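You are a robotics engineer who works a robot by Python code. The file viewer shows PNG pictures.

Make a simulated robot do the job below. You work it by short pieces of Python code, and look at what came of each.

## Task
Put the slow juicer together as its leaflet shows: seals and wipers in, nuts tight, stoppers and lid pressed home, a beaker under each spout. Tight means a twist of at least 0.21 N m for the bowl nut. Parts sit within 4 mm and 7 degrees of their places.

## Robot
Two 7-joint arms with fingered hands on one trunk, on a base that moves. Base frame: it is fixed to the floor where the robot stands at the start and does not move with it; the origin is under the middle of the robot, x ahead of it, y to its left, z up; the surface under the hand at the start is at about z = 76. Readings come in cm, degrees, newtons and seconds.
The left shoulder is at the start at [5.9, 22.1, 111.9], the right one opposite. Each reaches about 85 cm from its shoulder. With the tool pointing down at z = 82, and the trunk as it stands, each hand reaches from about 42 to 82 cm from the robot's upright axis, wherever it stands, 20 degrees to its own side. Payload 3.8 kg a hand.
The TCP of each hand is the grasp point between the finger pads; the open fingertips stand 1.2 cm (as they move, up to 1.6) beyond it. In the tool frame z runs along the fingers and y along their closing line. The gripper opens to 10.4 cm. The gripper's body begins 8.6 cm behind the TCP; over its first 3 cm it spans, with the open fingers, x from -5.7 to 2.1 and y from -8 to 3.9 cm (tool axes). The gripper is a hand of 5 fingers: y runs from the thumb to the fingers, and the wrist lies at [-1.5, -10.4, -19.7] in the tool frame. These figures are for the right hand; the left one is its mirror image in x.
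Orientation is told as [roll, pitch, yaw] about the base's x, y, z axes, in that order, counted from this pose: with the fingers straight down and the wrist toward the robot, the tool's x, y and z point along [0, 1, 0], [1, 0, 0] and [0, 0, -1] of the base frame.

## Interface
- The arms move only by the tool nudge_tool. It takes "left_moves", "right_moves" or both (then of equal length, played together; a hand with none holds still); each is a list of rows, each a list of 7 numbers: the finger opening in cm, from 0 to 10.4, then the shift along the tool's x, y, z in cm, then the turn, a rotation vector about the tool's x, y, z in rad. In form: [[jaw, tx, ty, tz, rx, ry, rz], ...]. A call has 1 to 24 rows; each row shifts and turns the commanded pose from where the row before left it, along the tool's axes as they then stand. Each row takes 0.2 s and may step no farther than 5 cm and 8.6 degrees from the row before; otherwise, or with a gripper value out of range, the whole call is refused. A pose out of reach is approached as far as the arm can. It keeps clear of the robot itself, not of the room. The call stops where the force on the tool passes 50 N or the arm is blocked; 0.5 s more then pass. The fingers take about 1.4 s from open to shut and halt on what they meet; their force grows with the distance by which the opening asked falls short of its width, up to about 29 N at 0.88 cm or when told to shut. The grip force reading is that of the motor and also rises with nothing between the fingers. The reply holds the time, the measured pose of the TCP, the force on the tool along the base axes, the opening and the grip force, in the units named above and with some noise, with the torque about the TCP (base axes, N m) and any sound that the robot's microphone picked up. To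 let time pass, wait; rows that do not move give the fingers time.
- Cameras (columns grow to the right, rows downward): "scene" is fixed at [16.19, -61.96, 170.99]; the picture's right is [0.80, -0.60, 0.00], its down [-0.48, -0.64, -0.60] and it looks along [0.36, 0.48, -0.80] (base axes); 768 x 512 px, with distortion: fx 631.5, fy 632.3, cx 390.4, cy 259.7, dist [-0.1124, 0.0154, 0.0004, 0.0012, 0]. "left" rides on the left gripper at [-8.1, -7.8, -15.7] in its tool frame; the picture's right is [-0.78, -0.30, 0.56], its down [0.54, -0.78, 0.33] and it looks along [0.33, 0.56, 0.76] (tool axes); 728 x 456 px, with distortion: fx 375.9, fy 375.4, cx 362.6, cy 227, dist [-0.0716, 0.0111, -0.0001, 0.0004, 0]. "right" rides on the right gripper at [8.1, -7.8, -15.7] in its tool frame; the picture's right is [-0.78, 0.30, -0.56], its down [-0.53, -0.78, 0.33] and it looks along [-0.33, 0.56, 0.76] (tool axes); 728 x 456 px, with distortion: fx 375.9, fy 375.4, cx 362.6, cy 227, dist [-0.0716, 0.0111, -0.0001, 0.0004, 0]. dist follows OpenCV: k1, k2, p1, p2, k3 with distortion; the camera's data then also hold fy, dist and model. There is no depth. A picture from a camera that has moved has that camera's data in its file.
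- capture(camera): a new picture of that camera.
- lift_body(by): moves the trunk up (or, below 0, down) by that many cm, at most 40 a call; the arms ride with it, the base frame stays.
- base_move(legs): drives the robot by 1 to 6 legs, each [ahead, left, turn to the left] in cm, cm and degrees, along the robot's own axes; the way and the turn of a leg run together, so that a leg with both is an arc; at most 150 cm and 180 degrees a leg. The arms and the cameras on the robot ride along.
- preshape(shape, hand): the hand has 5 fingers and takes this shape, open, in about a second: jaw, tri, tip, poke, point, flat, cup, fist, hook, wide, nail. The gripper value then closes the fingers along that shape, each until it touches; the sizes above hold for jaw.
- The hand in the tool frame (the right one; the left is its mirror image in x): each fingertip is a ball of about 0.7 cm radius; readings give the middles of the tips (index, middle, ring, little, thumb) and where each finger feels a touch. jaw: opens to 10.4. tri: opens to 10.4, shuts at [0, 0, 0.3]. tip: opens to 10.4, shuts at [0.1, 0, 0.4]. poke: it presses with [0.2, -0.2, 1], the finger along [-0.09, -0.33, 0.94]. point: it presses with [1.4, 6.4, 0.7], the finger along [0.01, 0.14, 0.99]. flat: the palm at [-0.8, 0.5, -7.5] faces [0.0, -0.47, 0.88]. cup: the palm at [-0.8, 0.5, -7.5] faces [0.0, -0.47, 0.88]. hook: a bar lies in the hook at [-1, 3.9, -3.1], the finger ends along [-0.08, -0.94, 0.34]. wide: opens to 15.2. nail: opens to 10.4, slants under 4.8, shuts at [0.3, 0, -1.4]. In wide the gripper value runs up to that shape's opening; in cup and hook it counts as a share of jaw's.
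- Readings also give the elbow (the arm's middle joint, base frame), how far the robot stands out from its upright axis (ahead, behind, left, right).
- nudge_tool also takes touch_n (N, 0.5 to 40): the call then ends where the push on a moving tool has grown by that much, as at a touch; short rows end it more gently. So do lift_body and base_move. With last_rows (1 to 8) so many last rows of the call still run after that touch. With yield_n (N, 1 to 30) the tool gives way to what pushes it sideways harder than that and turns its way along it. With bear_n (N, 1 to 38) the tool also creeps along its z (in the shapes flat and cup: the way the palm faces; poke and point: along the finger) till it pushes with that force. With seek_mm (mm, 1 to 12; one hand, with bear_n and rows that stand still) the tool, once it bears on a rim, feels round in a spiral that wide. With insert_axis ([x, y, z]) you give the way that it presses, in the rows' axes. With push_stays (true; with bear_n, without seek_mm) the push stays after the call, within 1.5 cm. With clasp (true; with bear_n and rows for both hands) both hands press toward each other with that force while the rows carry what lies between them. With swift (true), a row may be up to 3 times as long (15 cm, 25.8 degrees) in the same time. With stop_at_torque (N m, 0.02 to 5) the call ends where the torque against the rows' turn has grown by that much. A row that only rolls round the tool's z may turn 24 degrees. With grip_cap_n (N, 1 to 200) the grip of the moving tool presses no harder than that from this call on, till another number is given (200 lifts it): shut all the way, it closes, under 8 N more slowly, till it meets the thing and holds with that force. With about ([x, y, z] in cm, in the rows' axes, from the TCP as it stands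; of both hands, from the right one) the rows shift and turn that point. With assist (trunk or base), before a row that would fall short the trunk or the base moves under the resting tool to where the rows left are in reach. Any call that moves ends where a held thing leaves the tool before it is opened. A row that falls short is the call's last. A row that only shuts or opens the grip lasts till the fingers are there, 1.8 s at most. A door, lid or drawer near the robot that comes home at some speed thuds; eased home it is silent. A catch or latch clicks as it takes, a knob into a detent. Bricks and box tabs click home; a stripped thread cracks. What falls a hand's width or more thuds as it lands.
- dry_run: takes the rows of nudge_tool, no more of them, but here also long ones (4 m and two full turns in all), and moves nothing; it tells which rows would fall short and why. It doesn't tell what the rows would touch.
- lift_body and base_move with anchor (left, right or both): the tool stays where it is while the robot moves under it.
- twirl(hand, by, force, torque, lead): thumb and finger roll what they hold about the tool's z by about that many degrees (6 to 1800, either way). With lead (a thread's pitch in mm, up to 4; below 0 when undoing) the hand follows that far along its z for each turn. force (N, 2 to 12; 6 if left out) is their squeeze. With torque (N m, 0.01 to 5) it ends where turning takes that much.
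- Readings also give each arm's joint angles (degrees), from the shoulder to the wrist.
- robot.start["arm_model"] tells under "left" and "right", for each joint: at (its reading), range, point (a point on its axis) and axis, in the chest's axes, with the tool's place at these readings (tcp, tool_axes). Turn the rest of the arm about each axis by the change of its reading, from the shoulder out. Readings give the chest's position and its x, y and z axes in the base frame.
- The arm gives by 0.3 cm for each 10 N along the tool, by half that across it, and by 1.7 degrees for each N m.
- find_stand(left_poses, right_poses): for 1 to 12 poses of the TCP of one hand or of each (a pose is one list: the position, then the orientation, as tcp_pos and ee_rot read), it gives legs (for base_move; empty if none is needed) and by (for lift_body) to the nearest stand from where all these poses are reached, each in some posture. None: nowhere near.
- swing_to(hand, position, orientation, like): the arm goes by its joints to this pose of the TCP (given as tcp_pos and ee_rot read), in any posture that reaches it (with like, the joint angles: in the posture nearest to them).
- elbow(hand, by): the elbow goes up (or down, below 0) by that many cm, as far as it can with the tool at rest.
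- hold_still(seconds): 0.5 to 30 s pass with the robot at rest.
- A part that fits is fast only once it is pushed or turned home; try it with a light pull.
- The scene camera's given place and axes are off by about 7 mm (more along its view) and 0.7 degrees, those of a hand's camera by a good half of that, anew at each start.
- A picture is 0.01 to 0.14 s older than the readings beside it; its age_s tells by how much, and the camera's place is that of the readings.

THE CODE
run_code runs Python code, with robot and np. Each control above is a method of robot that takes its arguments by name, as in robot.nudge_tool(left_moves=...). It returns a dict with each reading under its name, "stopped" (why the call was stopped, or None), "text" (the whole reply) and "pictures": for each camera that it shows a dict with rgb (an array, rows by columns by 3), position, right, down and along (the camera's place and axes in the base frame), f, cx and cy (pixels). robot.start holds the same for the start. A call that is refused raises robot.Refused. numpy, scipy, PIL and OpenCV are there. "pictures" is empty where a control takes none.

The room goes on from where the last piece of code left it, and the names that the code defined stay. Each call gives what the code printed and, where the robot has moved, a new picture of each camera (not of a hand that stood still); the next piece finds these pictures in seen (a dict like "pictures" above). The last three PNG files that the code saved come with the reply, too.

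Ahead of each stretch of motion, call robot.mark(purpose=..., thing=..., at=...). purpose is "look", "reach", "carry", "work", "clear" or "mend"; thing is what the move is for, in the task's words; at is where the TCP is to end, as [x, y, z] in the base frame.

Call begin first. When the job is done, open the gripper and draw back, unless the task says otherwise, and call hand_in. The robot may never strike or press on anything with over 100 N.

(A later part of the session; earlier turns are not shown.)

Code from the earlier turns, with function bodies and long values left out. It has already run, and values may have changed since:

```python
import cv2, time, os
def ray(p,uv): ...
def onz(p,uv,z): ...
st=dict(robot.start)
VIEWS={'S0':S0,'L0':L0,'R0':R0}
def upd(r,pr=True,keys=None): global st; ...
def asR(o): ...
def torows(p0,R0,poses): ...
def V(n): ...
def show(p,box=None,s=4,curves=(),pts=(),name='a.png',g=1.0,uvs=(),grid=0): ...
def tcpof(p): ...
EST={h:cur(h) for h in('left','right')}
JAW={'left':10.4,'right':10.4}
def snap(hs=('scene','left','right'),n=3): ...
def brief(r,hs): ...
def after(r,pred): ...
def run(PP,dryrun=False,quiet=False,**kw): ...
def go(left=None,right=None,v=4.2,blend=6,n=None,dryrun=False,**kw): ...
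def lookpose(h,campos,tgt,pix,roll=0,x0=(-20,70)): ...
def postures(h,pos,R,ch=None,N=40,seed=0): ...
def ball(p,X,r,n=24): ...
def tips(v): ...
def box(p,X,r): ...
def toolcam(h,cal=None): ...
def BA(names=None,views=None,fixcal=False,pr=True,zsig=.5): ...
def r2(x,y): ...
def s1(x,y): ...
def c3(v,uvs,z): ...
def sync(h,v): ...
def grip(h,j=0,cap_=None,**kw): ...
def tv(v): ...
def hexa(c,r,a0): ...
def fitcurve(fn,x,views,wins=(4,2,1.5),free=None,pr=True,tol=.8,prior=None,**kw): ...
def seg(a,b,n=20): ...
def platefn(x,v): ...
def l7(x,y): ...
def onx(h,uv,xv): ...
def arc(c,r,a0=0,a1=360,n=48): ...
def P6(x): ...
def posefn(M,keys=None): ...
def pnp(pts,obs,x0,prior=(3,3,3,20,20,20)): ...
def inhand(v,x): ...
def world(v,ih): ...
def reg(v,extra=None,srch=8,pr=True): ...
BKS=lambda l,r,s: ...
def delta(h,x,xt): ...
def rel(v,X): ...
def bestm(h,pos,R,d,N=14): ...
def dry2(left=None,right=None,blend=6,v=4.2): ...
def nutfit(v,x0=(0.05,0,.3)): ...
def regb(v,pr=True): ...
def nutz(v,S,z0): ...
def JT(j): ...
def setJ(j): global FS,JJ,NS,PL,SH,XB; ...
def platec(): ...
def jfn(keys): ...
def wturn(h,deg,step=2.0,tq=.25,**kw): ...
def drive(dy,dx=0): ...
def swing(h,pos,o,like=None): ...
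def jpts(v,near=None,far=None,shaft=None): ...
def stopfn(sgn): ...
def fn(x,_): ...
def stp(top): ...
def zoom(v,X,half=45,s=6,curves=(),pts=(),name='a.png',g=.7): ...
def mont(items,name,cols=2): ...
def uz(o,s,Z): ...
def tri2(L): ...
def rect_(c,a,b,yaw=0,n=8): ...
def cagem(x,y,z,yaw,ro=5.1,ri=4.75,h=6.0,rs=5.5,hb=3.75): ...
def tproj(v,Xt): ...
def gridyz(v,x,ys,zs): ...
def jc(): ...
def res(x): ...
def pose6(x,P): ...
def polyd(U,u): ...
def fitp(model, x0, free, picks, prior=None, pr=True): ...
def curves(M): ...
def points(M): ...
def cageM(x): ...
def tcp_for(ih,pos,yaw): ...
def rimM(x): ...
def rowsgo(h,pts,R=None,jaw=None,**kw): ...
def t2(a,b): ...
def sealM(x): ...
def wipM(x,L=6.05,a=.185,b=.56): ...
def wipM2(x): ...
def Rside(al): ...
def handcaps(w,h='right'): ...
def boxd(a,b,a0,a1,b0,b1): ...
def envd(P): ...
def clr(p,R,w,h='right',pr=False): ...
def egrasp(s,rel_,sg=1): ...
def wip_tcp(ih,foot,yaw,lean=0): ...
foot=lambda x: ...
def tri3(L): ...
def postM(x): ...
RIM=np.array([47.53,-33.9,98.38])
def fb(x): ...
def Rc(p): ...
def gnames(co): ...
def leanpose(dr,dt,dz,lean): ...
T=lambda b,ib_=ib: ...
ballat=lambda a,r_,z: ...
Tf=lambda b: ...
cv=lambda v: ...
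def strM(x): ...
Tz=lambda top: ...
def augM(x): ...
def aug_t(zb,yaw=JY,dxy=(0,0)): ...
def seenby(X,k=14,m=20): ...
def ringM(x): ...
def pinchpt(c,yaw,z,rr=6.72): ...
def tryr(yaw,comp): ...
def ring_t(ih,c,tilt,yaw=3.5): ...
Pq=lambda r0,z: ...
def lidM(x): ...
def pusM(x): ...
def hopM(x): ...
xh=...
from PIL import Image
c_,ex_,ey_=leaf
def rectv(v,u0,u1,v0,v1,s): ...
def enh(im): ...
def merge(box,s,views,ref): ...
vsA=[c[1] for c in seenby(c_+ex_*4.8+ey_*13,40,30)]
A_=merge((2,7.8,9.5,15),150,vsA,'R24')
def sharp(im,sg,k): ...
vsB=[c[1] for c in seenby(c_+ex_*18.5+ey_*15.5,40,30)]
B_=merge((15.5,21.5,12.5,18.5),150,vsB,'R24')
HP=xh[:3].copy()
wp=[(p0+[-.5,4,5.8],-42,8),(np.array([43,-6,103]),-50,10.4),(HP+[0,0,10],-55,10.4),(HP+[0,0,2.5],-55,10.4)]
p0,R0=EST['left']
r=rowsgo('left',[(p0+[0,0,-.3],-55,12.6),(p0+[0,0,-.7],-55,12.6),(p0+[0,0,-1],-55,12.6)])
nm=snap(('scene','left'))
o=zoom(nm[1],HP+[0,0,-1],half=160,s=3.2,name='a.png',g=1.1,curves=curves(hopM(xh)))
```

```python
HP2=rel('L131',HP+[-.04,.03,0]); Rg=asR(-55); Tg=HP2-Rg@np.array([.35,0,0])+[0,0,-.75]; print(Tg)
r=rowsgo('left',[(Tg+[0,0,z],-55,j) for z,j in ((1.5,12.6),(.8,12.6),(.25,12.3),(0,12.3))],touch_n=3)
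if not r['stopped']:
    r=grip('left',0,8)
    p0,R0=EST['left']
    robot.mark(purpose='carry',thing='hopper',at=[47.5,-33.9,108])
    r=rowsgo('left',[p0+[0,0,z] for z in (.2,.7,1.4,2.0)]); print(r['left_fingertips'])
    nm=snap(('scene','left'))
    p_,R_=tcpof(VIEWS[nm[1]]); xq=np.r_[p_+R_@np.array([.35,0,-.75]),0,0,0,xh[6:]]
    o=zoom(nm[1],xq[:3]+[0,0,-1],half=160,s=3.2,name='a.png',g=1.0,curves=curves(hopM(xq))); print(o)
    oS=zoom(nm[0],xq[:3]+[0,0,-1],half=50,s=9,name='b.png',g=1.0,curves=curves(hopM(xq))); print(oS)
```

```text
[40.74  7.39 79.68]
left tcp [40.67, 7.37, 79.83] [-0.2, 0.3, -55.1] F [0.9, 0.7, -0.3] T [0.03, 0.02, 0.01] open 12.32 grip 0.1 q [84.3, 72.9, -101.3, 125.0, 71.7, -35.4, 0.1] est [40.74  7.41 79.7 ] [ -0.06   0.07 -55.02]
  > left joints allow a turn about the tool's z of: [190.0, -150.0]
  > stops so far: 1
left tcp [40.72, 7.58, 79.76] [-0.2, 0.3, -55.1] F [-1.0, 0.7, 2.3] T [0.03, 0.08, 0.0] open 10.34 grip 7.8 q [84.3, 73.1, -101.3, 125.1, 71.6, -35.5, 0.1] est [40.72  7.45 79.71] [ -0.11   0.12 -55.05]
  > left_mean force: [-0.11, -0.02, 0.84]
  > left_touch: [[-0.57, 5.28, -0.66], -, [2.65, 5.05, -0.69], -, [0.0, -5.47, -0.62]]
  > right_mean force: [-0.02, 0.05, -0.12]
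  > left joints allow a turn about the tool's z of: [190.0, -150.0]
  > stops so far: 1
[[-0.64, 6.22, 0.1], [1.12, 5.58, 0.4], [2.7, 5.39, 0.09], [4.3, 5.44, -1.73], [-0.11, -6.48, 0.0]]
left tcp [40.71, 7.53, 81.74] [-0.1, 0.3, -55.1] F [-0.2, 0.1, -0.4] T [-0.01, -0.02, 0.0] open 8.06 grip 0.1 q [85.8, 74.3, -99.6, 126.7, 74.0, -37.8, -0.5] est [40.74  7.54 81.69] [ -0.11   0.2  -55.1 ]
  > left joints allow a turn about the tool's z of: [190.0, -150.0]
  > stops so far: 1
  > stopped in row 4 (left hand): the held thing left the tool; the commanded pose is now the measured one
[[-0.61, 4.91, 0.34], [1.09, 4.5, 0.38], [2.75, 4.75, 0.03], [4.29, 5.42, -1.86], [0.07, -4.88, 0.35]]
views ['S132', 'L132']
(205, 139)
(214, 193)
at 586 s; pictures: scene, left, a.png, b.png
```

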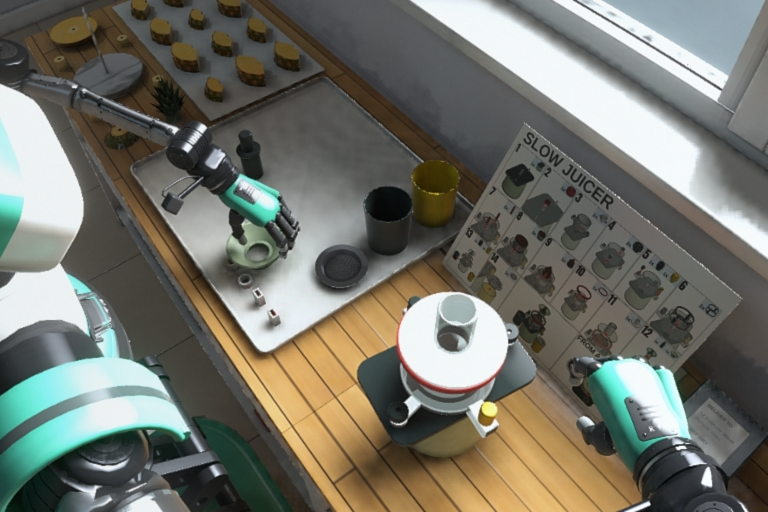

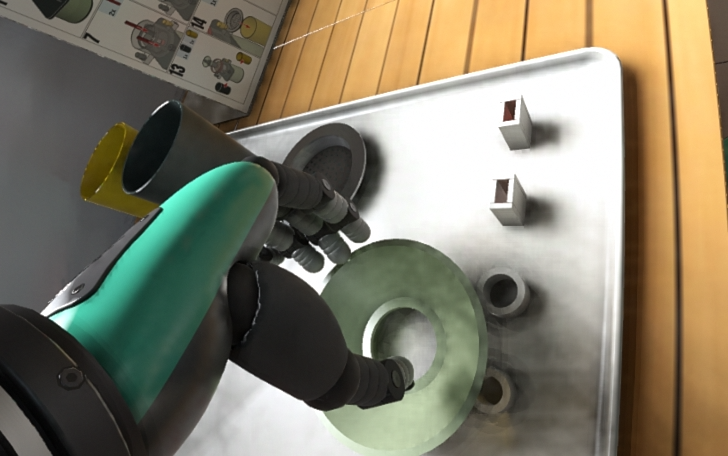

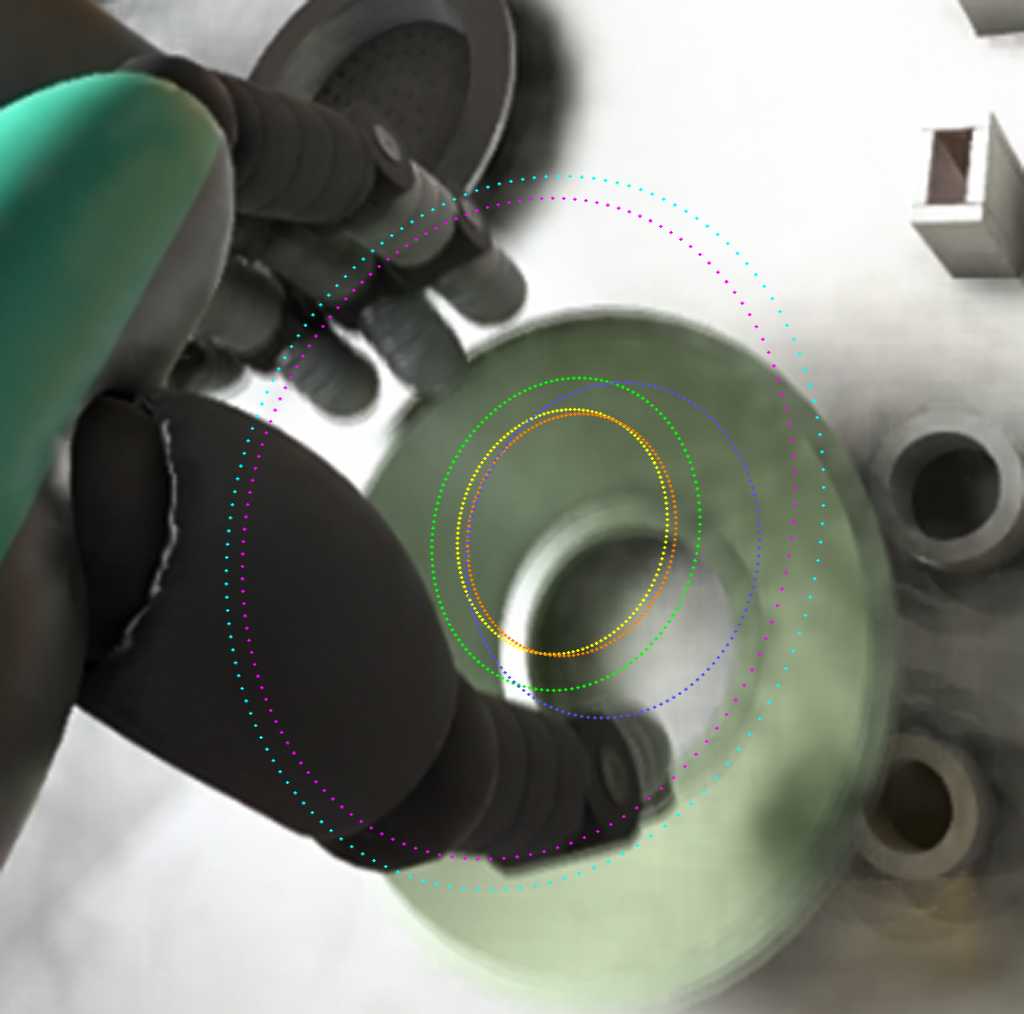

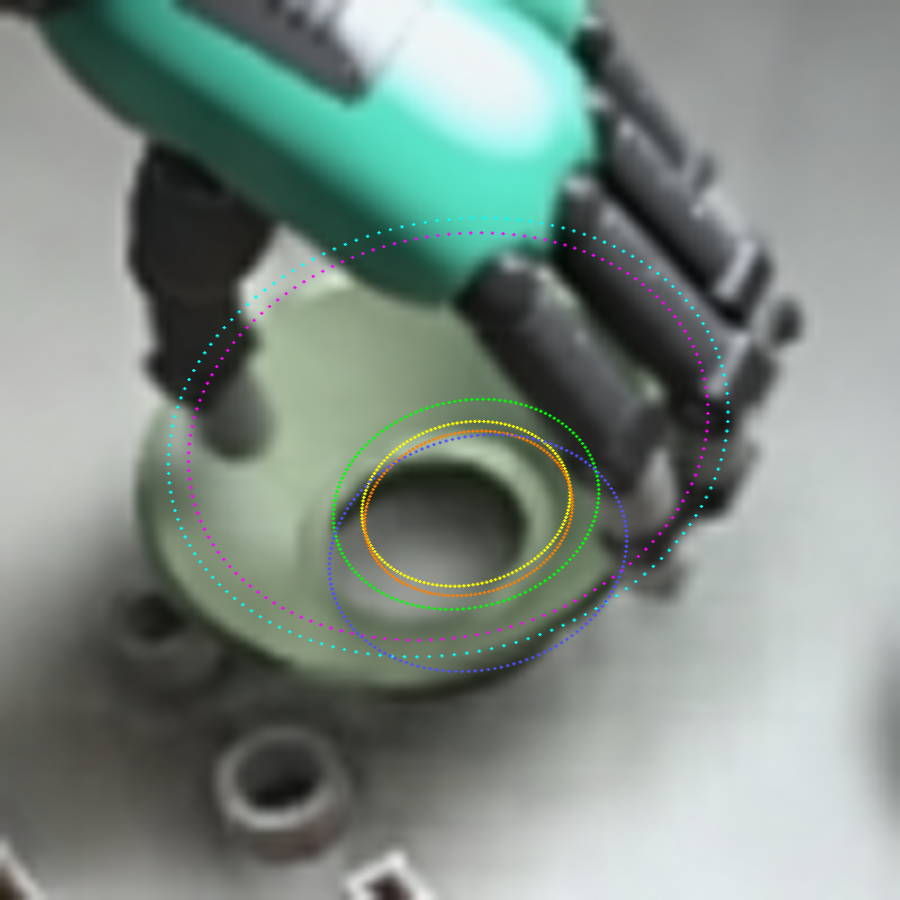

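```python
vs=snap()
print(vs)
S,L,Rv=vs
oL=zoom(L,xh[:3],half=170,s=3,curves=curves(hopM(xh))[:1],name='a.png'); print(oL)
oS=zoom(S,xh[:3],half=60,s=8,curves=curves(hopM(xh))[:1],name='b.png'); print(oS)
show(V(S),s=1.5,name='c.png')
print(st)
```

```text
...,
        [125, 130, 128],
        [121, 121, 116],
        [124, 122, 115]],

       [[ 72,  73,  75],
        [ 74,  74,  75],
        [ 73,  73,  74],
        ...,
        [122, 124, 122],
        [121, 120, 115],
        [124, 122, 115]],

       [[ 73,  74,  75],
        [ 72,  73,  74],
        [ 74,  74,  75],
        ...,
        [120, 120, 116],
        [122, 120, 114],
        [124, 122, 115]],

       ...,

       [[ 22,  23,  21],
        [ 37,  36,  33],
        [ 86,  83,  76],
        ...,
        [ 59,  41,  22],
        [ 60,  43,  24],
        [ 60,  42,  23]],

       [[ 23,  25,  24],
        [ 28,  28,  26],
        [ 62,  59,  55],
        ...,
        [ 60,  42,  23],
        [ 61,  44,  24],
        [ 62,  44,  24]],

       [[ 23,  25,  26],
        [ 23,  23,  23],
        [ 43,  39,  36],
        ...,
        [ 62,  43,  24],
        [ 62,  43,  25],
        [ 61,  43,  24]]], shape=(512, 768, 3), dtype=uint8)}, 'right': {'position': array([ 39.64, -20.71, 121.89]), 'right': array([ 0.3 , -0.78,  0.56]), 'down': array([-0.78, -0.53, -0.33]), 'along': array([ 0.56, -0.33, -0.76]), 'f': 375.9, 'cx': 362.6, 'cy': 227.0, 'fy': 375.4, 'dist': array([-0.07,  0.01, -0.  ,  0.  ,  0.  ]), 'model': 'radial', 'age_s': 0.042, 'rgb': array([[[ 87,  86,  81],
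        [ 87,  86,  82],
        [ 88,  87,  84],
        ...,
        [207, 231, 244],
        [206, 231, 243],
        [204, 231, 242]],

       [[ 87,  86,  82],
        [ 87,  86,  82],
        [ 88,  87,  84],
        ...,
        [206, 230, 243],
        [205, 230, 242],
        [205, 232, 243]],

       [[ 90,  90,  85],
        [ 89,  89,  85],
        [ 88,  88,  85],
        ...,
        [207, 232, 245],
        [206, 232, 244],
        [206, 232, 244]],

       ...,

       [[190, 145,  87],
        [196, 150,  90],
        [203, 158,  96],
        ...,
        [ 33,  33,  32],
        [ 33,  33,  31],
        [ 33,  33,  31]],

       [[183, 140,  86],
        [184, 140,  86],
        [185, 141,  85],
        ...,
        [ 32,  32,  31],
        [ 33,  33,  31],
        [ 32,  32,  30]],

       [[183, 140,  89],
        [184, 140,  89],
        [182, 138,  86],
        ...,
        [ 30,  32,  30],
        [ 31,  32,  31],
        [ 32,  33,  32]]], shape=(456, 728, 3), dtype=uint8)}, 'left': {'position': array([ 45.59,   8.09, 119.67]), 'right': array([-0.3 , -0.78, -0.56]), 'down': array([-0.78,  0.53, -0.33]), 'along': array([ 0.55,  0.33, -0.76]), 'f': 375.9, 'cx': 362.6, 'cy': 227.0, 'fy': 375.4, 'dist': array([-0.07,  0.01, -0.  ,  0.  ,  0.  ]), 'model': 'radial', 'age_s': 0.039, 'rgb': array([[[138, 139, 139],
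        [136, 138, 138],
        [136, 140, 139],
        ...,
        [ 91,  78,  34],
        [ 88,  79,  45],
        [107, 101,  78]],

       [[138, 140, 140],
        [137, 140, 139],
        [136, 139, 138],
        ...,
        [ 90,  79,  43],
        [104,  97,  69],
        [127, 123, 103]],

       [[138, 139, 139],
        [138, 140, 140],
        [137, 139, 139],
        ...,
        [111, 103,  76],
        [133, 128, 105],
        [139, 136, 117]],

       ...,

       [[ 21,  21,  20],
        [ 21,  21,  20],
        [ 19,  18,  18],
        ...,
        [251, 251, 249],
        [250, 251, 249],
        [251, 252, 250]],

       [[ 21,  20,  19],
        [ 21,  20,  20],
        [ 20,  19,  19],
        ...,
        [251, 252, 249],
        [251, 253, 249],
        [250, 252, 249]],

       [[ 23,  21,  21],
        [ 20,  19,  18],
        [ 20,  18,  19],
        ...,
        [251, 251, 248],
        [252, 253, 249],
        [252, 254, 248]]], shape=(456, 728, 3), dtype=uint8)}}, 'arm_model': {'left': {'at': [65.09, 27.2, -25.46, 113.5, 35.53, -115.15, 36.09], 'range': [[-66.0, 170.0], [-23.0, 147.0], [-147.0, 147.0], [2.0, 144.0], [-164.0, 164.0], [-115.0, 115.0], [-172.0, 172.0]], 'point': [[3.97, 15.21, 0.02], [3.97, 22.11, 0.02], [11.04, 26.12, -3.26], [29.18, 34.33, -8.73], [34.02, 29.53, -0.23], [38.27, 17.65, 18.16], [42.28, 17.65, 14.4]], 'axis': [[0.0, -1.0, 0.0], [0.421, 0.0, 0.9071], [-0.8067, -0.4572, 0.3744], [0.1935, -0.8031, -0.5636], [-0.1903, 0.5329, -0.8245], [-0.4018, -0.8086, -0.4298], [-0.7299, -0.0006, 0.6835]], 'slides': [False, False, False, False, False, False, False], 'tcp': [51.94, 16.16, 0.52], 'tool_axes': [[-0.001, 1.0, -0.0002], [0.9852, 0.001, 0.1716], [0.1716, 0.0, -0.9852]]}, 'right': {'at': [6.37, 114.06, 20.55, 122.95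, 94.01, -61.66, 44.48], 'range': [[-66.0, 170.0], [-23.0, 147.0], [-147.0, 147.0], [2.0, 144.0], [-164.0, 164.0], [-115.0, 115.0], [-172.0, 172.0]], 'point': [[3.97, -15.2, 0.02], [3.97, -22.11, 0.02], [3.57, -30.11, 3.57], [5.29, -48.35, 13.1], [14.76, -43.91, 16.2], [32.06, -30.16, 19.19], [36.07, -30.16, 15.44]], 'axis': [[0.0, -1.0, 0.0], [-0.9938, 0.0, -0.1112], [-0.0453, -0.9131, 0.4052], [-0.4439, 0.3817, 0.8107], [0.7756, 0.6167, 0.1343], [0.4787, -0.7134, 0.5118], [0.7303, -0.0001, -0.6831]], 'slides': [False, False, False, False, False, False, False], 'tcp': [45.74, -28.66, 1.56], 'tool_axes': [[0.0, 1.0, 0.0], [0.9851, 0.0, 0.1721], [0.1721, 0.0, -0.9851]]}}, 'stops so far': 1, 'stopped in leg 1': "the robot was blocked (the scanner: something stands in the base's way); the commanded pose is now the measured one", "left joints allow a turn about the tool's z of": [190.0, -150.0], "right joints allow a turn about the tool's z of": [160.0, -50.0], 'left_mean force': [-0.11, -0.02, 0.84], 'left_touch': [[-0.57, 5.28, -0.66], None, [2.65, 5.05, -0.69], None, [0.0, -5.47, -0.62]], 'right_mean force': [-0.02, 0.05, -0.12], 'stopped in row 13 (left hand)': "the force on the tool changed by as much as was asked; the commanded pose now lies on the row's line, as far along as the tool got", 'stopped in row 5 (left hand)': "the force on the tool changed by as much as was asked; the commanded pose now lies on the row's line, as far along as the tool got", 'stopped in row 12 (left hand)': "the force on the tool changed by as much as was asked; the commanded pose now lies on the row's line, as far along as the tool got", 'stopped in row 4 (left hand)': 'the held thing left the tool; the commanded pose is now the measured one', 'right_touch': [[0.02, 0.59, 0.28], None, None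, None, [0.14, -0.56, 0.21]], 'stopped in row 9 (right hand)': "the force on the tool changed by as much as was asked; the commanded pose now lies on the row's line, as far along as the tool got", 'fingers rolled': 1200.0, 'strokes': 29, 'stopped in row 11 (right hand)': 'the torque grew by the amount asked; the commanded pose is now the measured one', 'stopped in row 10 (right hand)': "the force on the tool changed by as much as was asked; the commanded pose now lies on the row's line, as far along as the tool got", 'stopped in row 8 (right hand)': 'the torque grew by the amount asked; the commanded pose is now the measured one', 'heard': 'snap', 'stopped in row 18 (left hand)': "the force on the tool changed by as much as was asked; the commanded pose now lies on the row's line, as far along as the tool got", 'left_still pressing with': 4.5, 'stopped in row 7 (left hand)': "the force on the tool changed by as much as was asked; the commanded pose now lies on the row's line, as far along as the tool got", 'stopped in row 5 (right hand)': 'the held thing left the tool; the commanded pose is now the measured one', 'stopped in row 6 (left hand)': "the force on the tool changed by as much as was asked; the commanded pose now lies on the row's line, as far along as the tool got", 'stopped in row 8 (left hand)': "the force on the tool changed by as much as was asked; the commanded pose now lies on the row's line, as far along as the tool got", 'stopped in row 22 (left hand)': 'the held thing left the tool; the commanded pose is now the measured one', 'stopped in row 10 (left hand)': "the force on the tool changed by as much as was asked; the commanded pose now lies on the row's line, as far along as the tool got"}
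at 588 s; pictures: a.png, b.png, c.png
```

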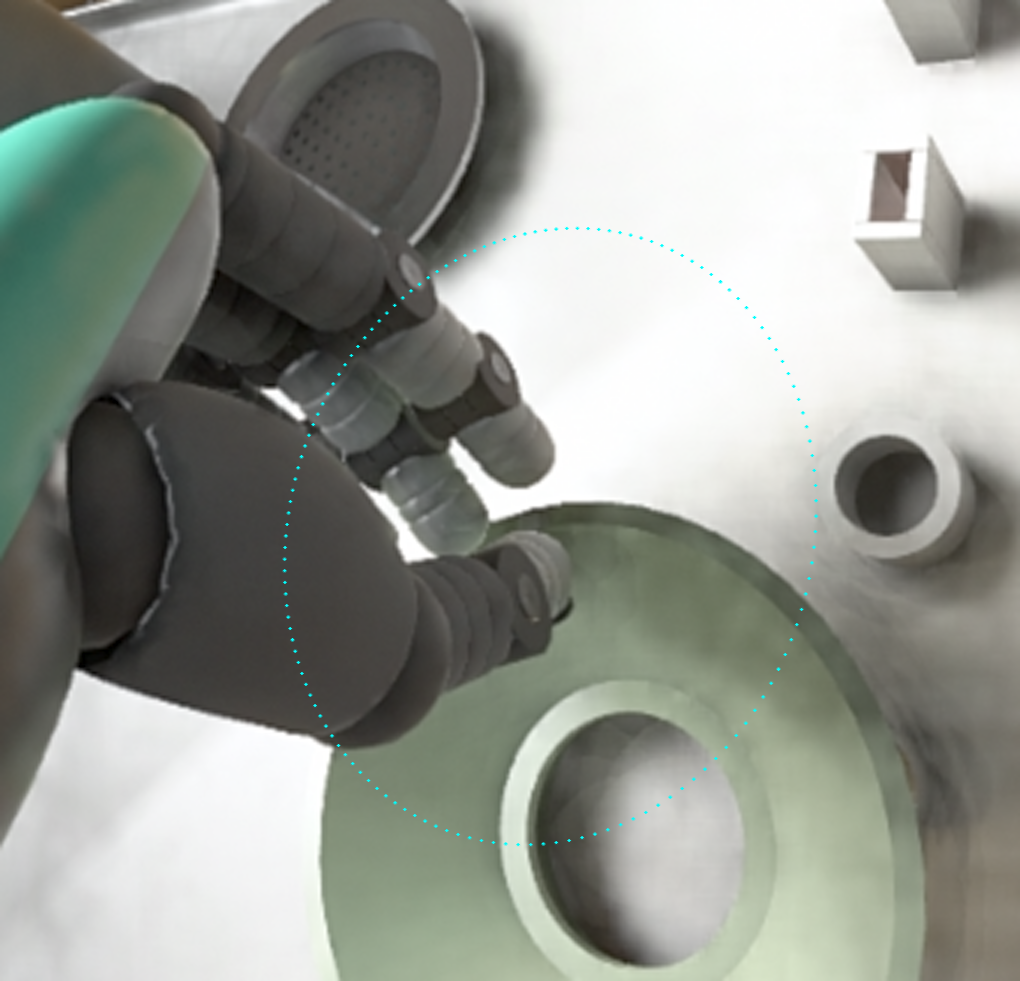

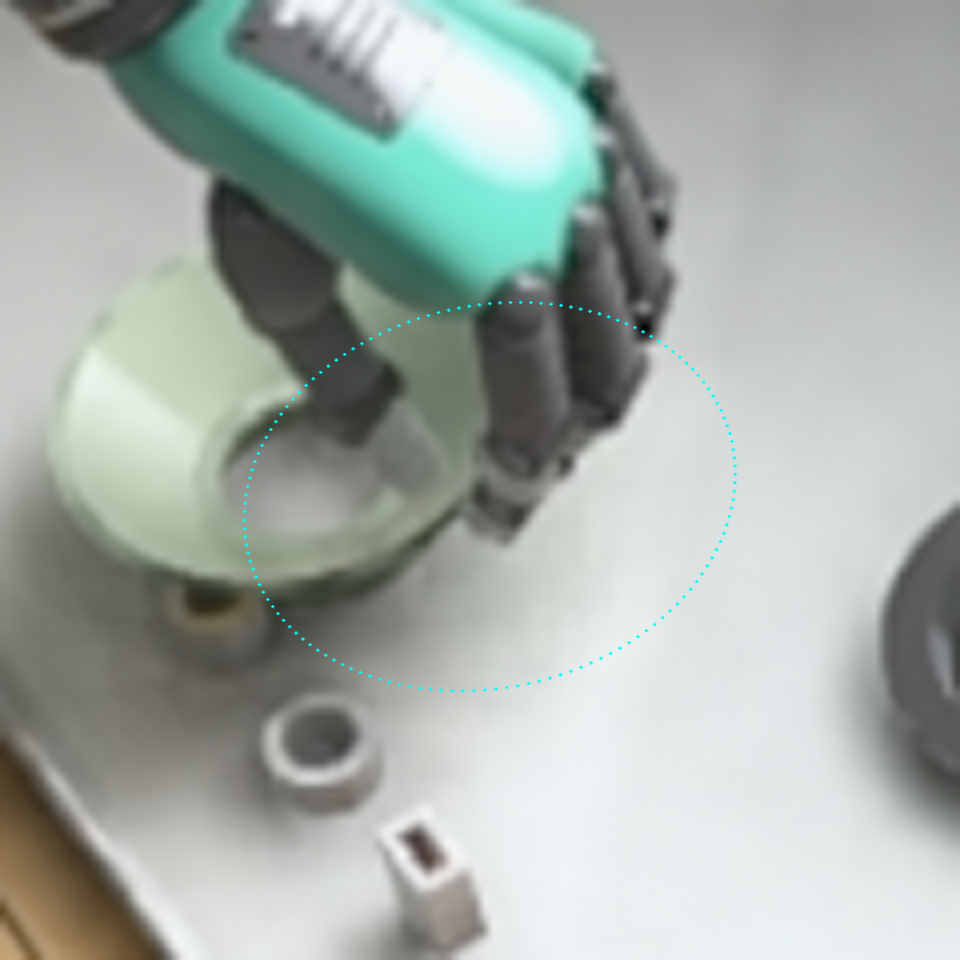

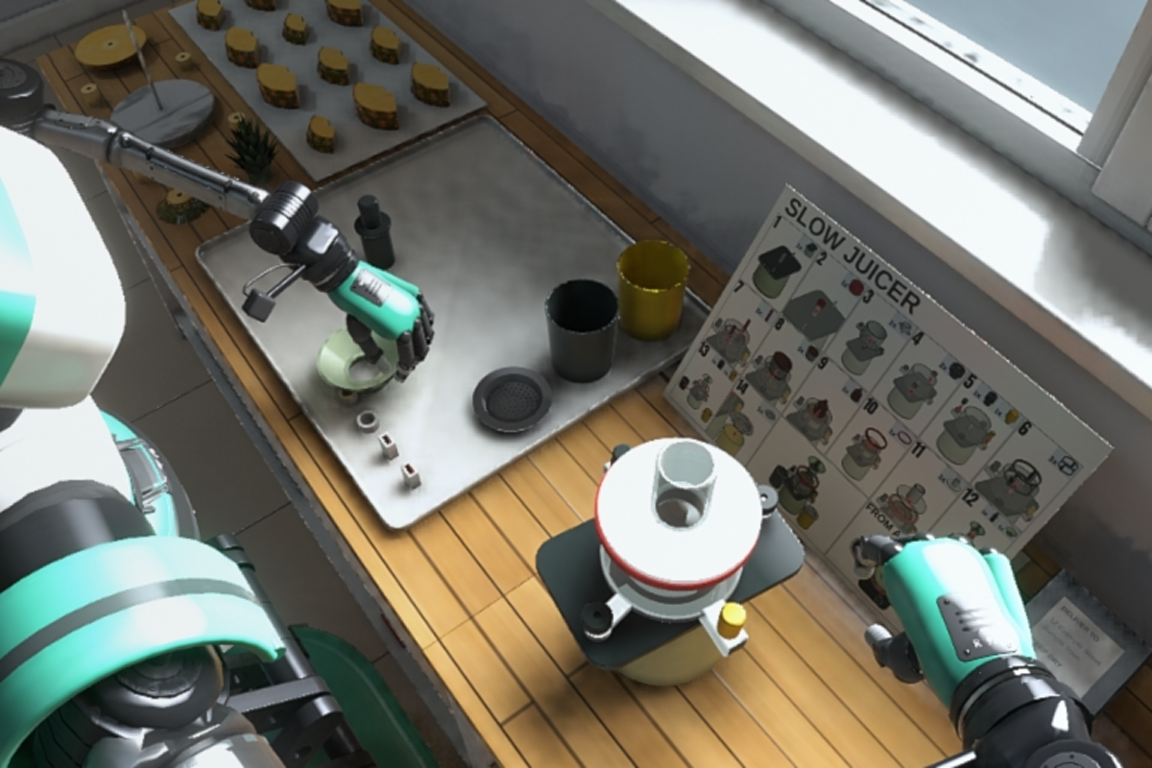

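```python
r=robot.hold_still(0.5); print(r['text'])
vs=snap(('scene','left'))
S,L=vs
show(V(L),s=1.6,name='a.png',g=.7)
oL=zoom(L,[38.3,10.8,80.4],half=130,s=4,name='b.png'); print(oL)
oS=zoom(S,[38.3,10.8,80],half=50,s=10,name='c.png'); print(oS)
```

```text
Traceback (most recent call last):
  File "code274", line 1, in <module>
    r=robot.hold_still(0.5); print(r['text'])
TypeError: Robot.__getattr__.<locals>.call() takes 0 positional arguments but 1 was given
at 588 s; pictures: none, as the robot has not moved
```

```python
r=robot.hold_still(seconds=0.5); print(r['text'])
vs=snap(('scene','left'))
S,L=vs
show(V(L),s=1.6,name='a.png',g=.7)
oL=zoom(L,[38.3,10.8,80.4],half=130,s=4,name='b.png'); print(oL)
oS=zoom(S,[38.3,10.8,80],half=50,s=10,name='c.png'); print(oS)
```

```text
t: 589.0
left_tcp_pos: [40.71, 7.53, 81.74]
left_ee_rot: [-0.1, 0.2, -55.1]
left_wrist_force: [-0.2, 0.0, -0.4]
left_mean force: [-0.03, -0.1, -0.36]
left_ft_torque: [-0.03, 0.01, -0.01]
left_opening: 0.0
left_finger_force: 7.7
left_shape: wide
left_fingertips: [[-0.55, 0.42, 0.48], [1.08, 0.26, 0.39], [2.85, 0.37, 0.05], [4.3, 0.74, -1.2], [-0.01, -0.69, 0.39]]
left_joint angles: [85.8, 74.3, -99.6, 126.7, 74.0, -37.8, -0.5]
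left_elbow: [15.84, 40.89, 110.89]
right_tcp_pos: [47.79, -51.84, 111.01]
right_ee_rot: [-0.2, -24.9, 60.8]
right_wrist_force: [0.4, 0.1, -0.2]
right_mean force: [-0.39, -0.06, -0.08]
right_ft_torque: [-0.01, 0.01, -0.01]
right_opening: 2.94
right_finger_force: 0.0
right_shape: tip
right_fingertips: [[-0.03, 2.23, 0.37], [-0.77, -0.24, -4.75], [-2.57, -0.74, -5.46], [-3.59, -0.86, -6.18], [-0.04, -2.28, 0.3]]
right_joint angles: [60.3, 82.5, -27.4, 76.0, 136.0, -85.9, -61.9]
right_elbow: [11.02, -59.4, 112.74]
trunk travel left (down, up): [-21.7, 23.9]
robot x, y, heading: [-0.33, -8.54, -0.0]
stands out: [52.7, 31.6, 56.3, 65.5]
chest position: [1.46, -8.32, 114.36]
chest axes: [[0.9886, 0.0004, -0.1508], [-0.0004, 1.0, 0.0001], [0.1508, 0.0, 0.9886]]
stops so far: 1
views ['S134', 'L134']
(280, 242)
(193, 195)
at 589 s; pictures: scene, left, a.png, b.png, c.png
```

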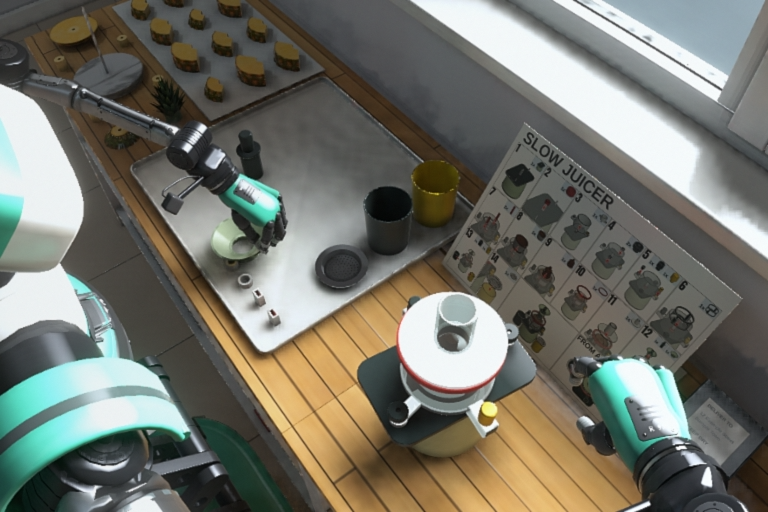

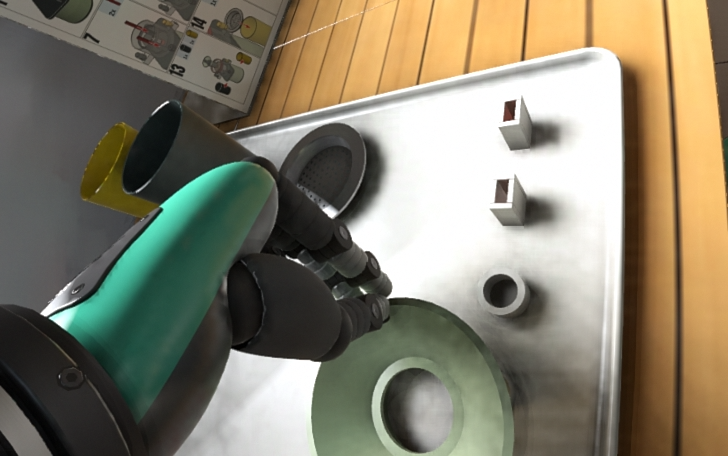

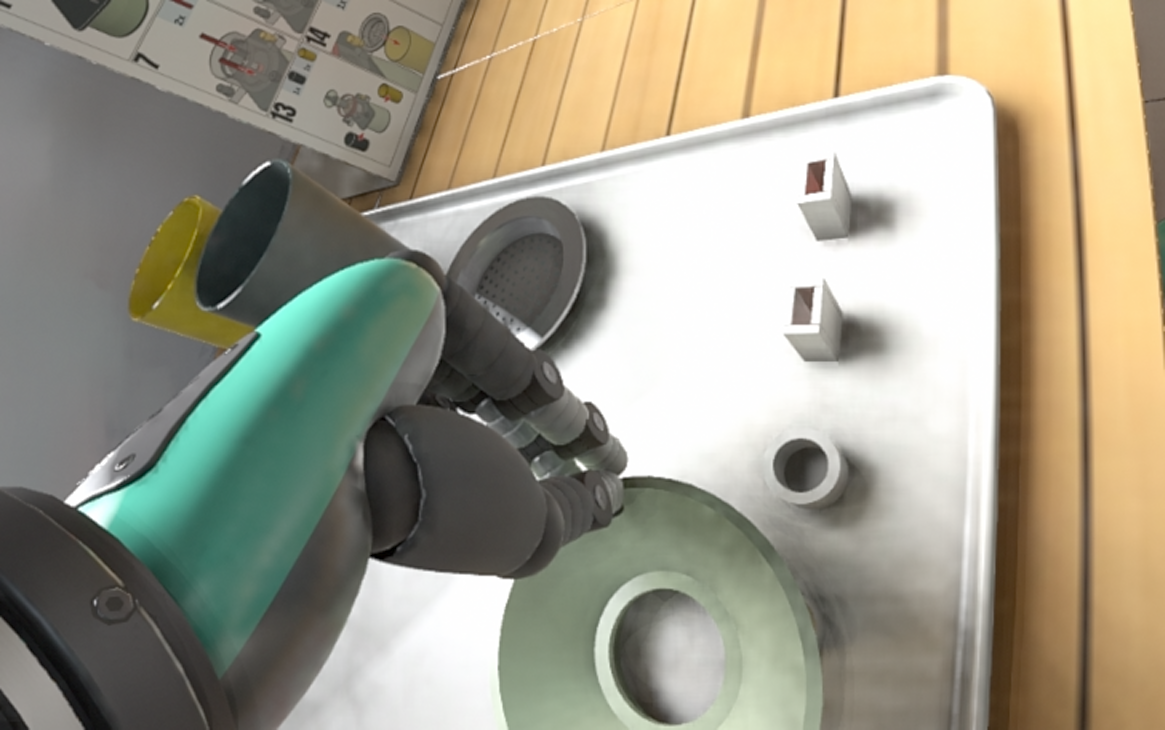

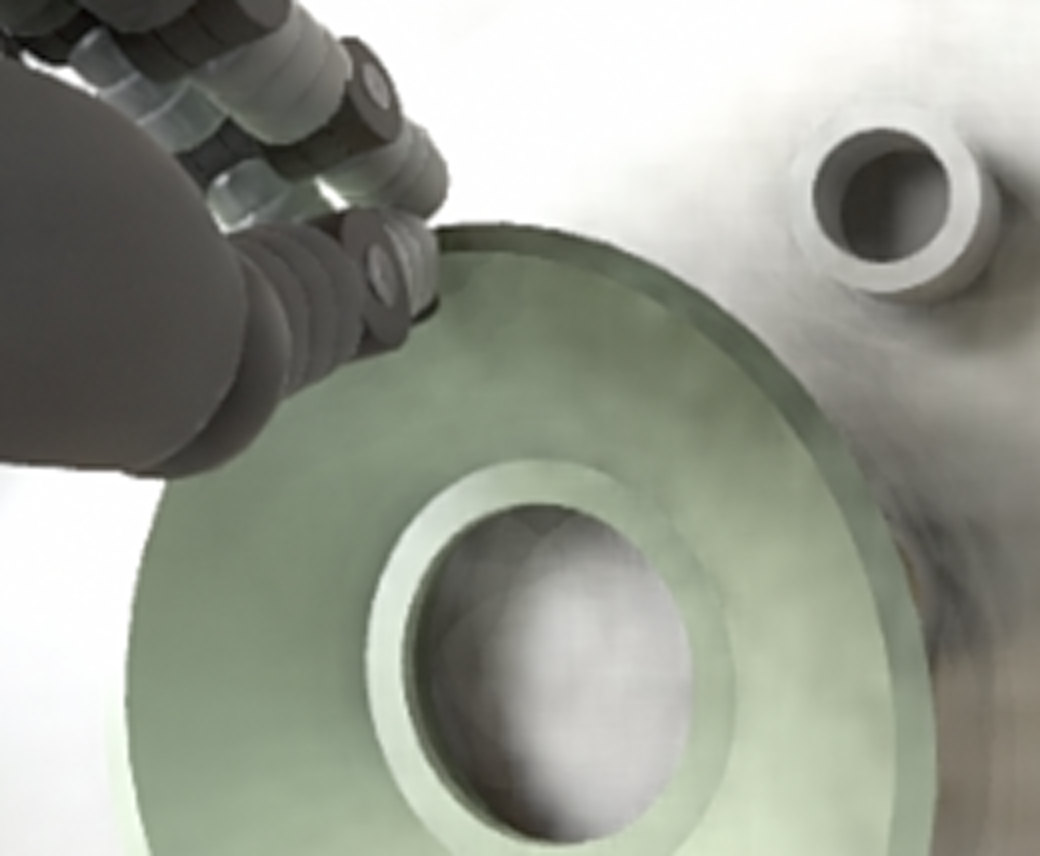

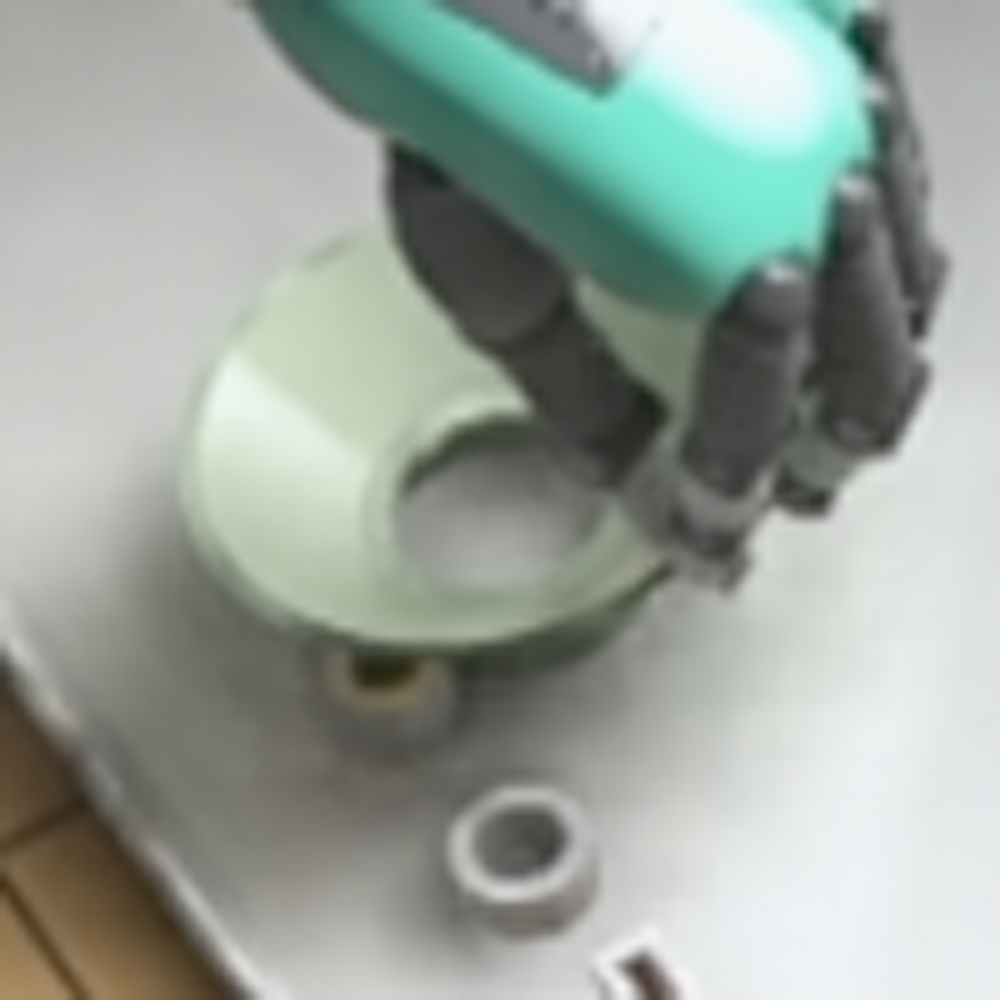

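```python
pk=[('L134',(280,242),4,dict(to=[(500,223),(600,242),(700,295),(800,393),(880,517),(925,640),(936,740),(160,490),(132,620),(128,720),(140,820)],
 ti=[(500,251),(600,273),(700,335),(800,445),(865,570),(893,690),(893,800)],
 ho=[(535,459),(440,485),(385,560),(366,650),(385,760),(430,840),(620,483),(690,555),(733,680)],
 hi=[(535,503),(450,540),(405,630),(420,740),(480,820),(560,846),(640,810),(692,690),(670,590),(610,525)])),
 ('S134',(193,195),10,dict(to=[(182,470),(205,360),(270,280),(350,232),(215,560),(300,625),(420,657),(540,640),(620,600)],hi=[(395,510),(430,450),(500,420),(420,570),(500,595),(570,570)]))]
xh2=fitp(hopM,np.r_[38.5,11.5,80.39,xh[3:]],[0,1,2,3,4],pk)
xh3=fitp(hopM,np.r_[38.5,11.5,80.39,xh[3:]],[0,1],pk)
oL=zoom('L134',[38.3,10.8,80.4],half=130,s=4,name='b.png',curves=curves(hopM(xh2)))
oS=zoom('S134',[38.3,10.8,80],half=50,s=10,name='c.png',curves=curves(hopM(xh2)))
print(onz(V('S134'),np.array([uz((193,195),10,(385,675)),uz((193,195),10,(520,845))]),77.9))
```

```text
fit [38.87 12.78 80.32 -1.23 -0.74  0.    5.53  5.13  2.31  2.67  2.09  0.31  3.02  3.9 ] rms 1.64 max 5.82
fit [38.87 12.74 80.39  0.    0.    0.    5.53  5.13  2.31  2.67  2.09  0.31  3.02  3.9 ] rms 1.73 max 5.87
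[[35.01 10.52 77.9 ]
 [35.13  5.69 77.9 ]]
at 589 s; pictures: b.png, c.png
```

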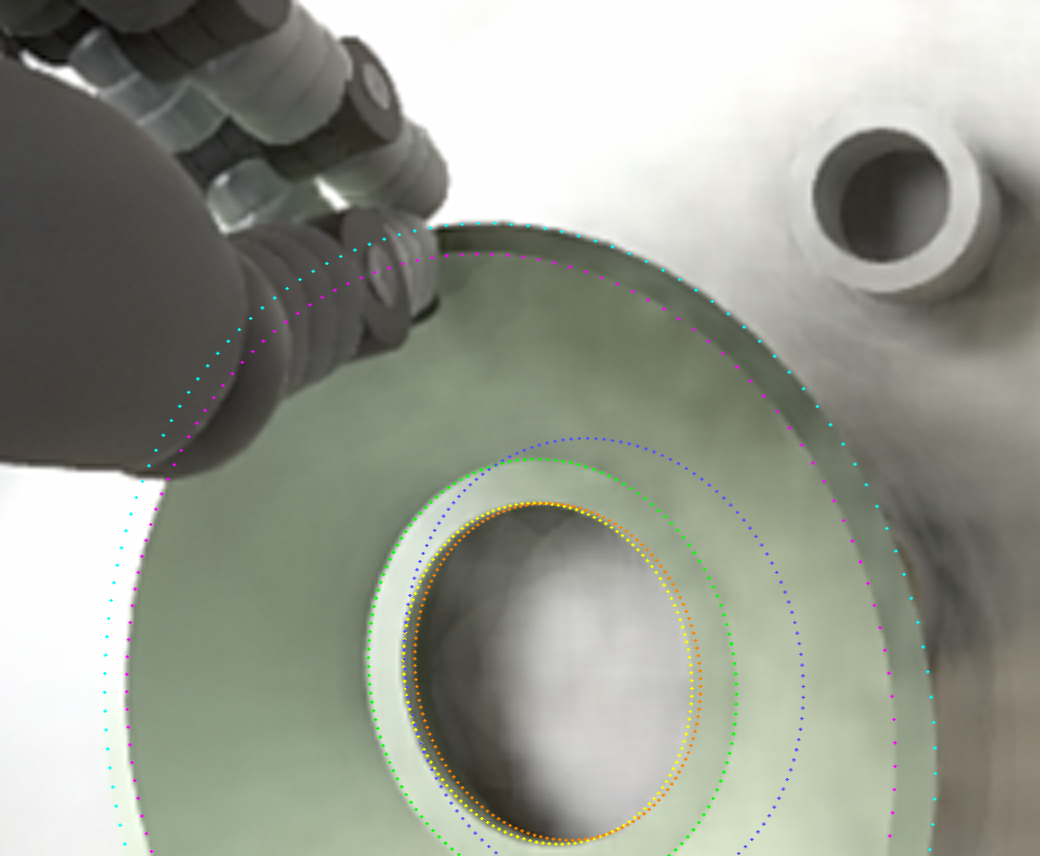

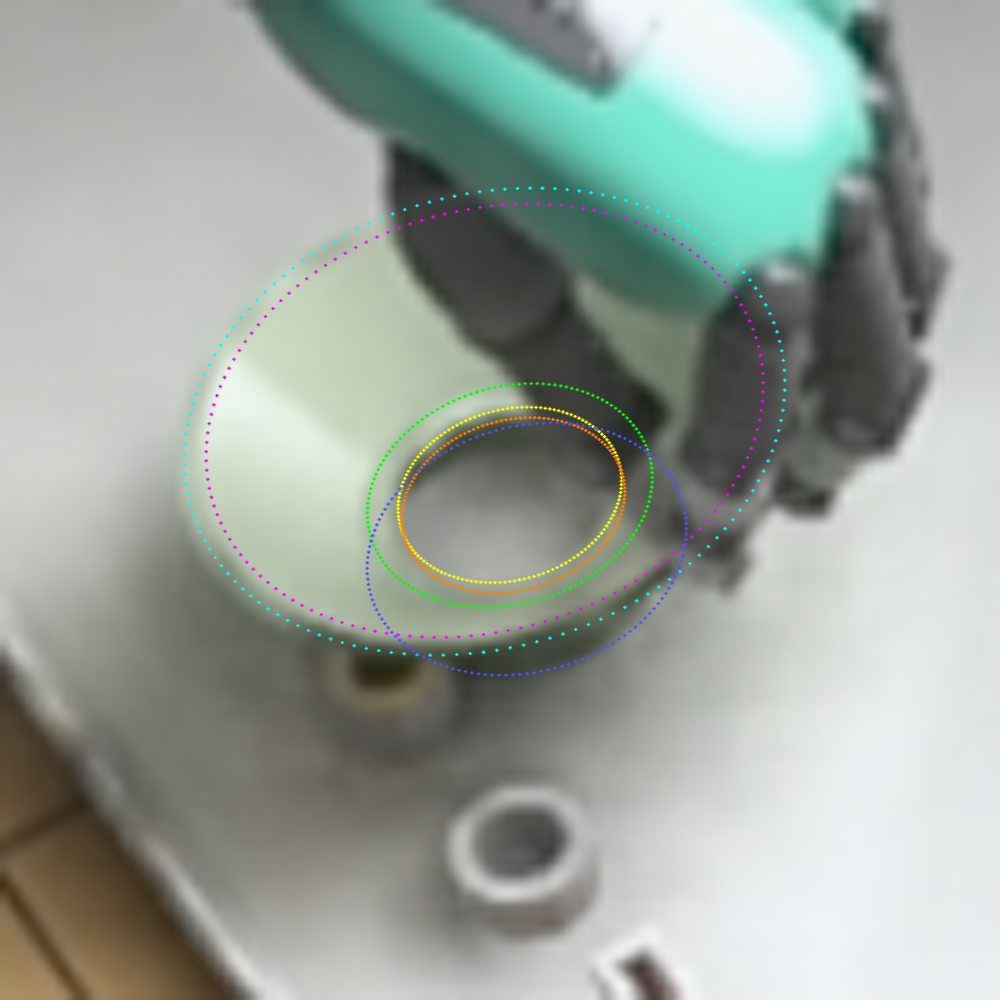

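```python
q=V('L134'); p,R=tcpof(VIEWS['L134'])
def ontool(uv,x):
    d=R.T@ray(q,np.array([uv],float))[0]; o=R.T@(np.array(q['position'])-p); t=(x-o[0])/d[0]; return (o+t*d).round(2)
print('thumb pin',ontool((375,310),-.8),ontool((375,310),-1.0))
print('index DIP',ontool((373,263),-1.35),'PIP',ontool((341,232),-1.5))
for uv in [(380,328),(360,338),(345,352),(325,360),(280,357),(235,349)]: print(uv,ontool(uv,0),ontool(uv,.7))
HC=np.array([38.87,12.76,80.39]); WA=46.8
def hpose(C,yaw,dep=1.75,back=0,tilt=WA):
    R=asR([0,-tilt,yaw]); f=np.array([np.cos(np.radians(yaw)),np.sin(np.radians(yaw)),0])
    a=np.radians(WA); c=np.array(C)-f*(5.33-dep*np.sin(a))-np.array([0,0,dep*np.cos(a)])
    return c-R[:,2]*(.35+back),R
for yw in (-30,-45,-60):
    P_,R_=hpose(HC,yw); print(yw,P_.round(2),R_[:,2].round(2),R_[:,1].round(2))
    PF,RF=hpose([47.5,-33.85,108.62],-50)
    dry2(left=[(np.array([40.7,7.5,85]),-55),(hpose(HC,yw,back=5)[0]+[0,0,1],R_),(P_,R_)])
    dry2(left=[(np.array([40.7,7.5,85]),-55),(P_,R_),(P_+[0,0,8],R_),(np.array([38,-5,110]),RF),(PF+[0,0,3.5],RF),(PF,RF)])
print(PF)
```

```text
thumb pin [-0.8  -1.52 -1.42] [-1.   -1.69 -1.82]
index DIP [-1.35  0.84 -1.04] PIP [-1.5   1.67 -3.49]
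(380, 328) [ 0.   -1.83  0.05] [ 0.7  -1.3   1.44]
(360, 338) [ 0.   -2.59 -2.08] [ 0.7  -2.13 -0.88]
(345, 352) [ 0.   -3.35 -3.53] [ 0.7  -2.95 -2.45]
(325, 360) [ 0.   -3.76 -4.93] [ 0.7  -3.41 -3.97]
(280, 357) [ 0.   -3.82 -7.18] [ 0.7  -3.47 -6.41]
(235, 349) [ 0.   -3.72 -8.9 ] [ 0.7  -3.36 -8.29]
-30 [35.14 14.91 79.43] [ 0.63 -0.36 -0.68] [ 0.59 -0.34  0.73]
11 ['every row is in reach']
26 ['left hand would fall short: row 6, 7, 8, 9, 10, 11, 12, 13 (row 6: joint 4 at its end (1 is at the shoulder); short by 2.8 cm and 1.0 degrees; another posture of the arm reaches the last pose; with assist the robot looks for a place from which the rows are in reach)']
-45 [35.82 15.81 79.43] [ 0.52 -0.52 -0.68] [ 0.48 -0.48  0.73]
11 ['every row is in reach']
26 ['left hand would fall short: row 7, 8, 9, 10, 11, 12, 13 (row 7: joint 4 at its end (1 is at the shoulder); short by 6.2 cm and 1.0 degrees; another posture of the arm reaches the last pose; with assist the robot looks for a place from which the rows are in reach)']
-60 [36.72 16.49 79.43] [ 0.36 -0.63 -0.68] [ 0.34 -0.59  0.73]
11 ['every row is in reach']
26 ['left hand would fall short: row 7, 8, 9, 10, 11, 12, 13 (row 7: joint 4 at its end (1 is at the shoulder); short by 0.8 cm and 0.0 degrees; another posture of the arm reaches the last pose; with assist the robot looks for a place from which the rows are in reach)']
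[ 44.73 -30.55 107.66]
at 589 s; pictures: scene
```

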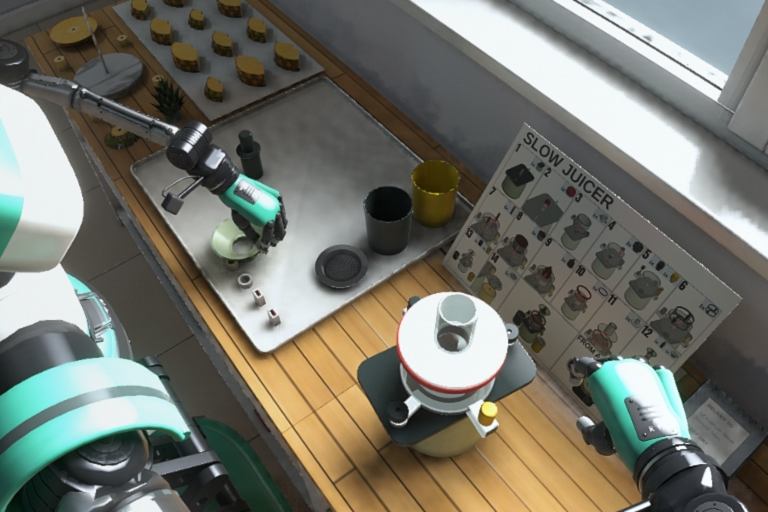

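```python
for yw,yf in ((-55,-55),(-60,-60),(-60,-45)):
    P_,R_=hpose(HC,yw); PF,RF=hpose([47.5,-33.85,108.62],yf)
    dry2(left=[(np.array([40.7,7.5,85]),-55),(P_,R_),(P_+[1,-1,4],R_),(np.array([47,2,96]),R_),(np.array([49,-14,110]),RF),(PF+[0,0,4],RF),(PF,RF)])
r=robot.dry_run(left_moves=torows(*EST['left'],[(np.array([40.7,7.5,85]),asR(-55),2),(hpose(HC,-55)[0],hpose(HC,-55)[1],2)])); print(r['text'])
print(EST['left'][0], EST['right'][0])
```

```text
25 ['every row is in reach']
25 ['every row is in reach']
25 ['every row is in reach']
every row is in reach
left fingertips at the last pose, as now bent (base frame): [[36.2, 15.5, 79.5], [37.5, 16.5, 79.4], [38.8, 17.6, 79.7], [39.6, 19.1, 80.7], [36.2, 16.4, 78.8]]
[40.74  7.54 81.69] [ 47.81 -51.98 111.12]
at 589 s; pictures: scene
```

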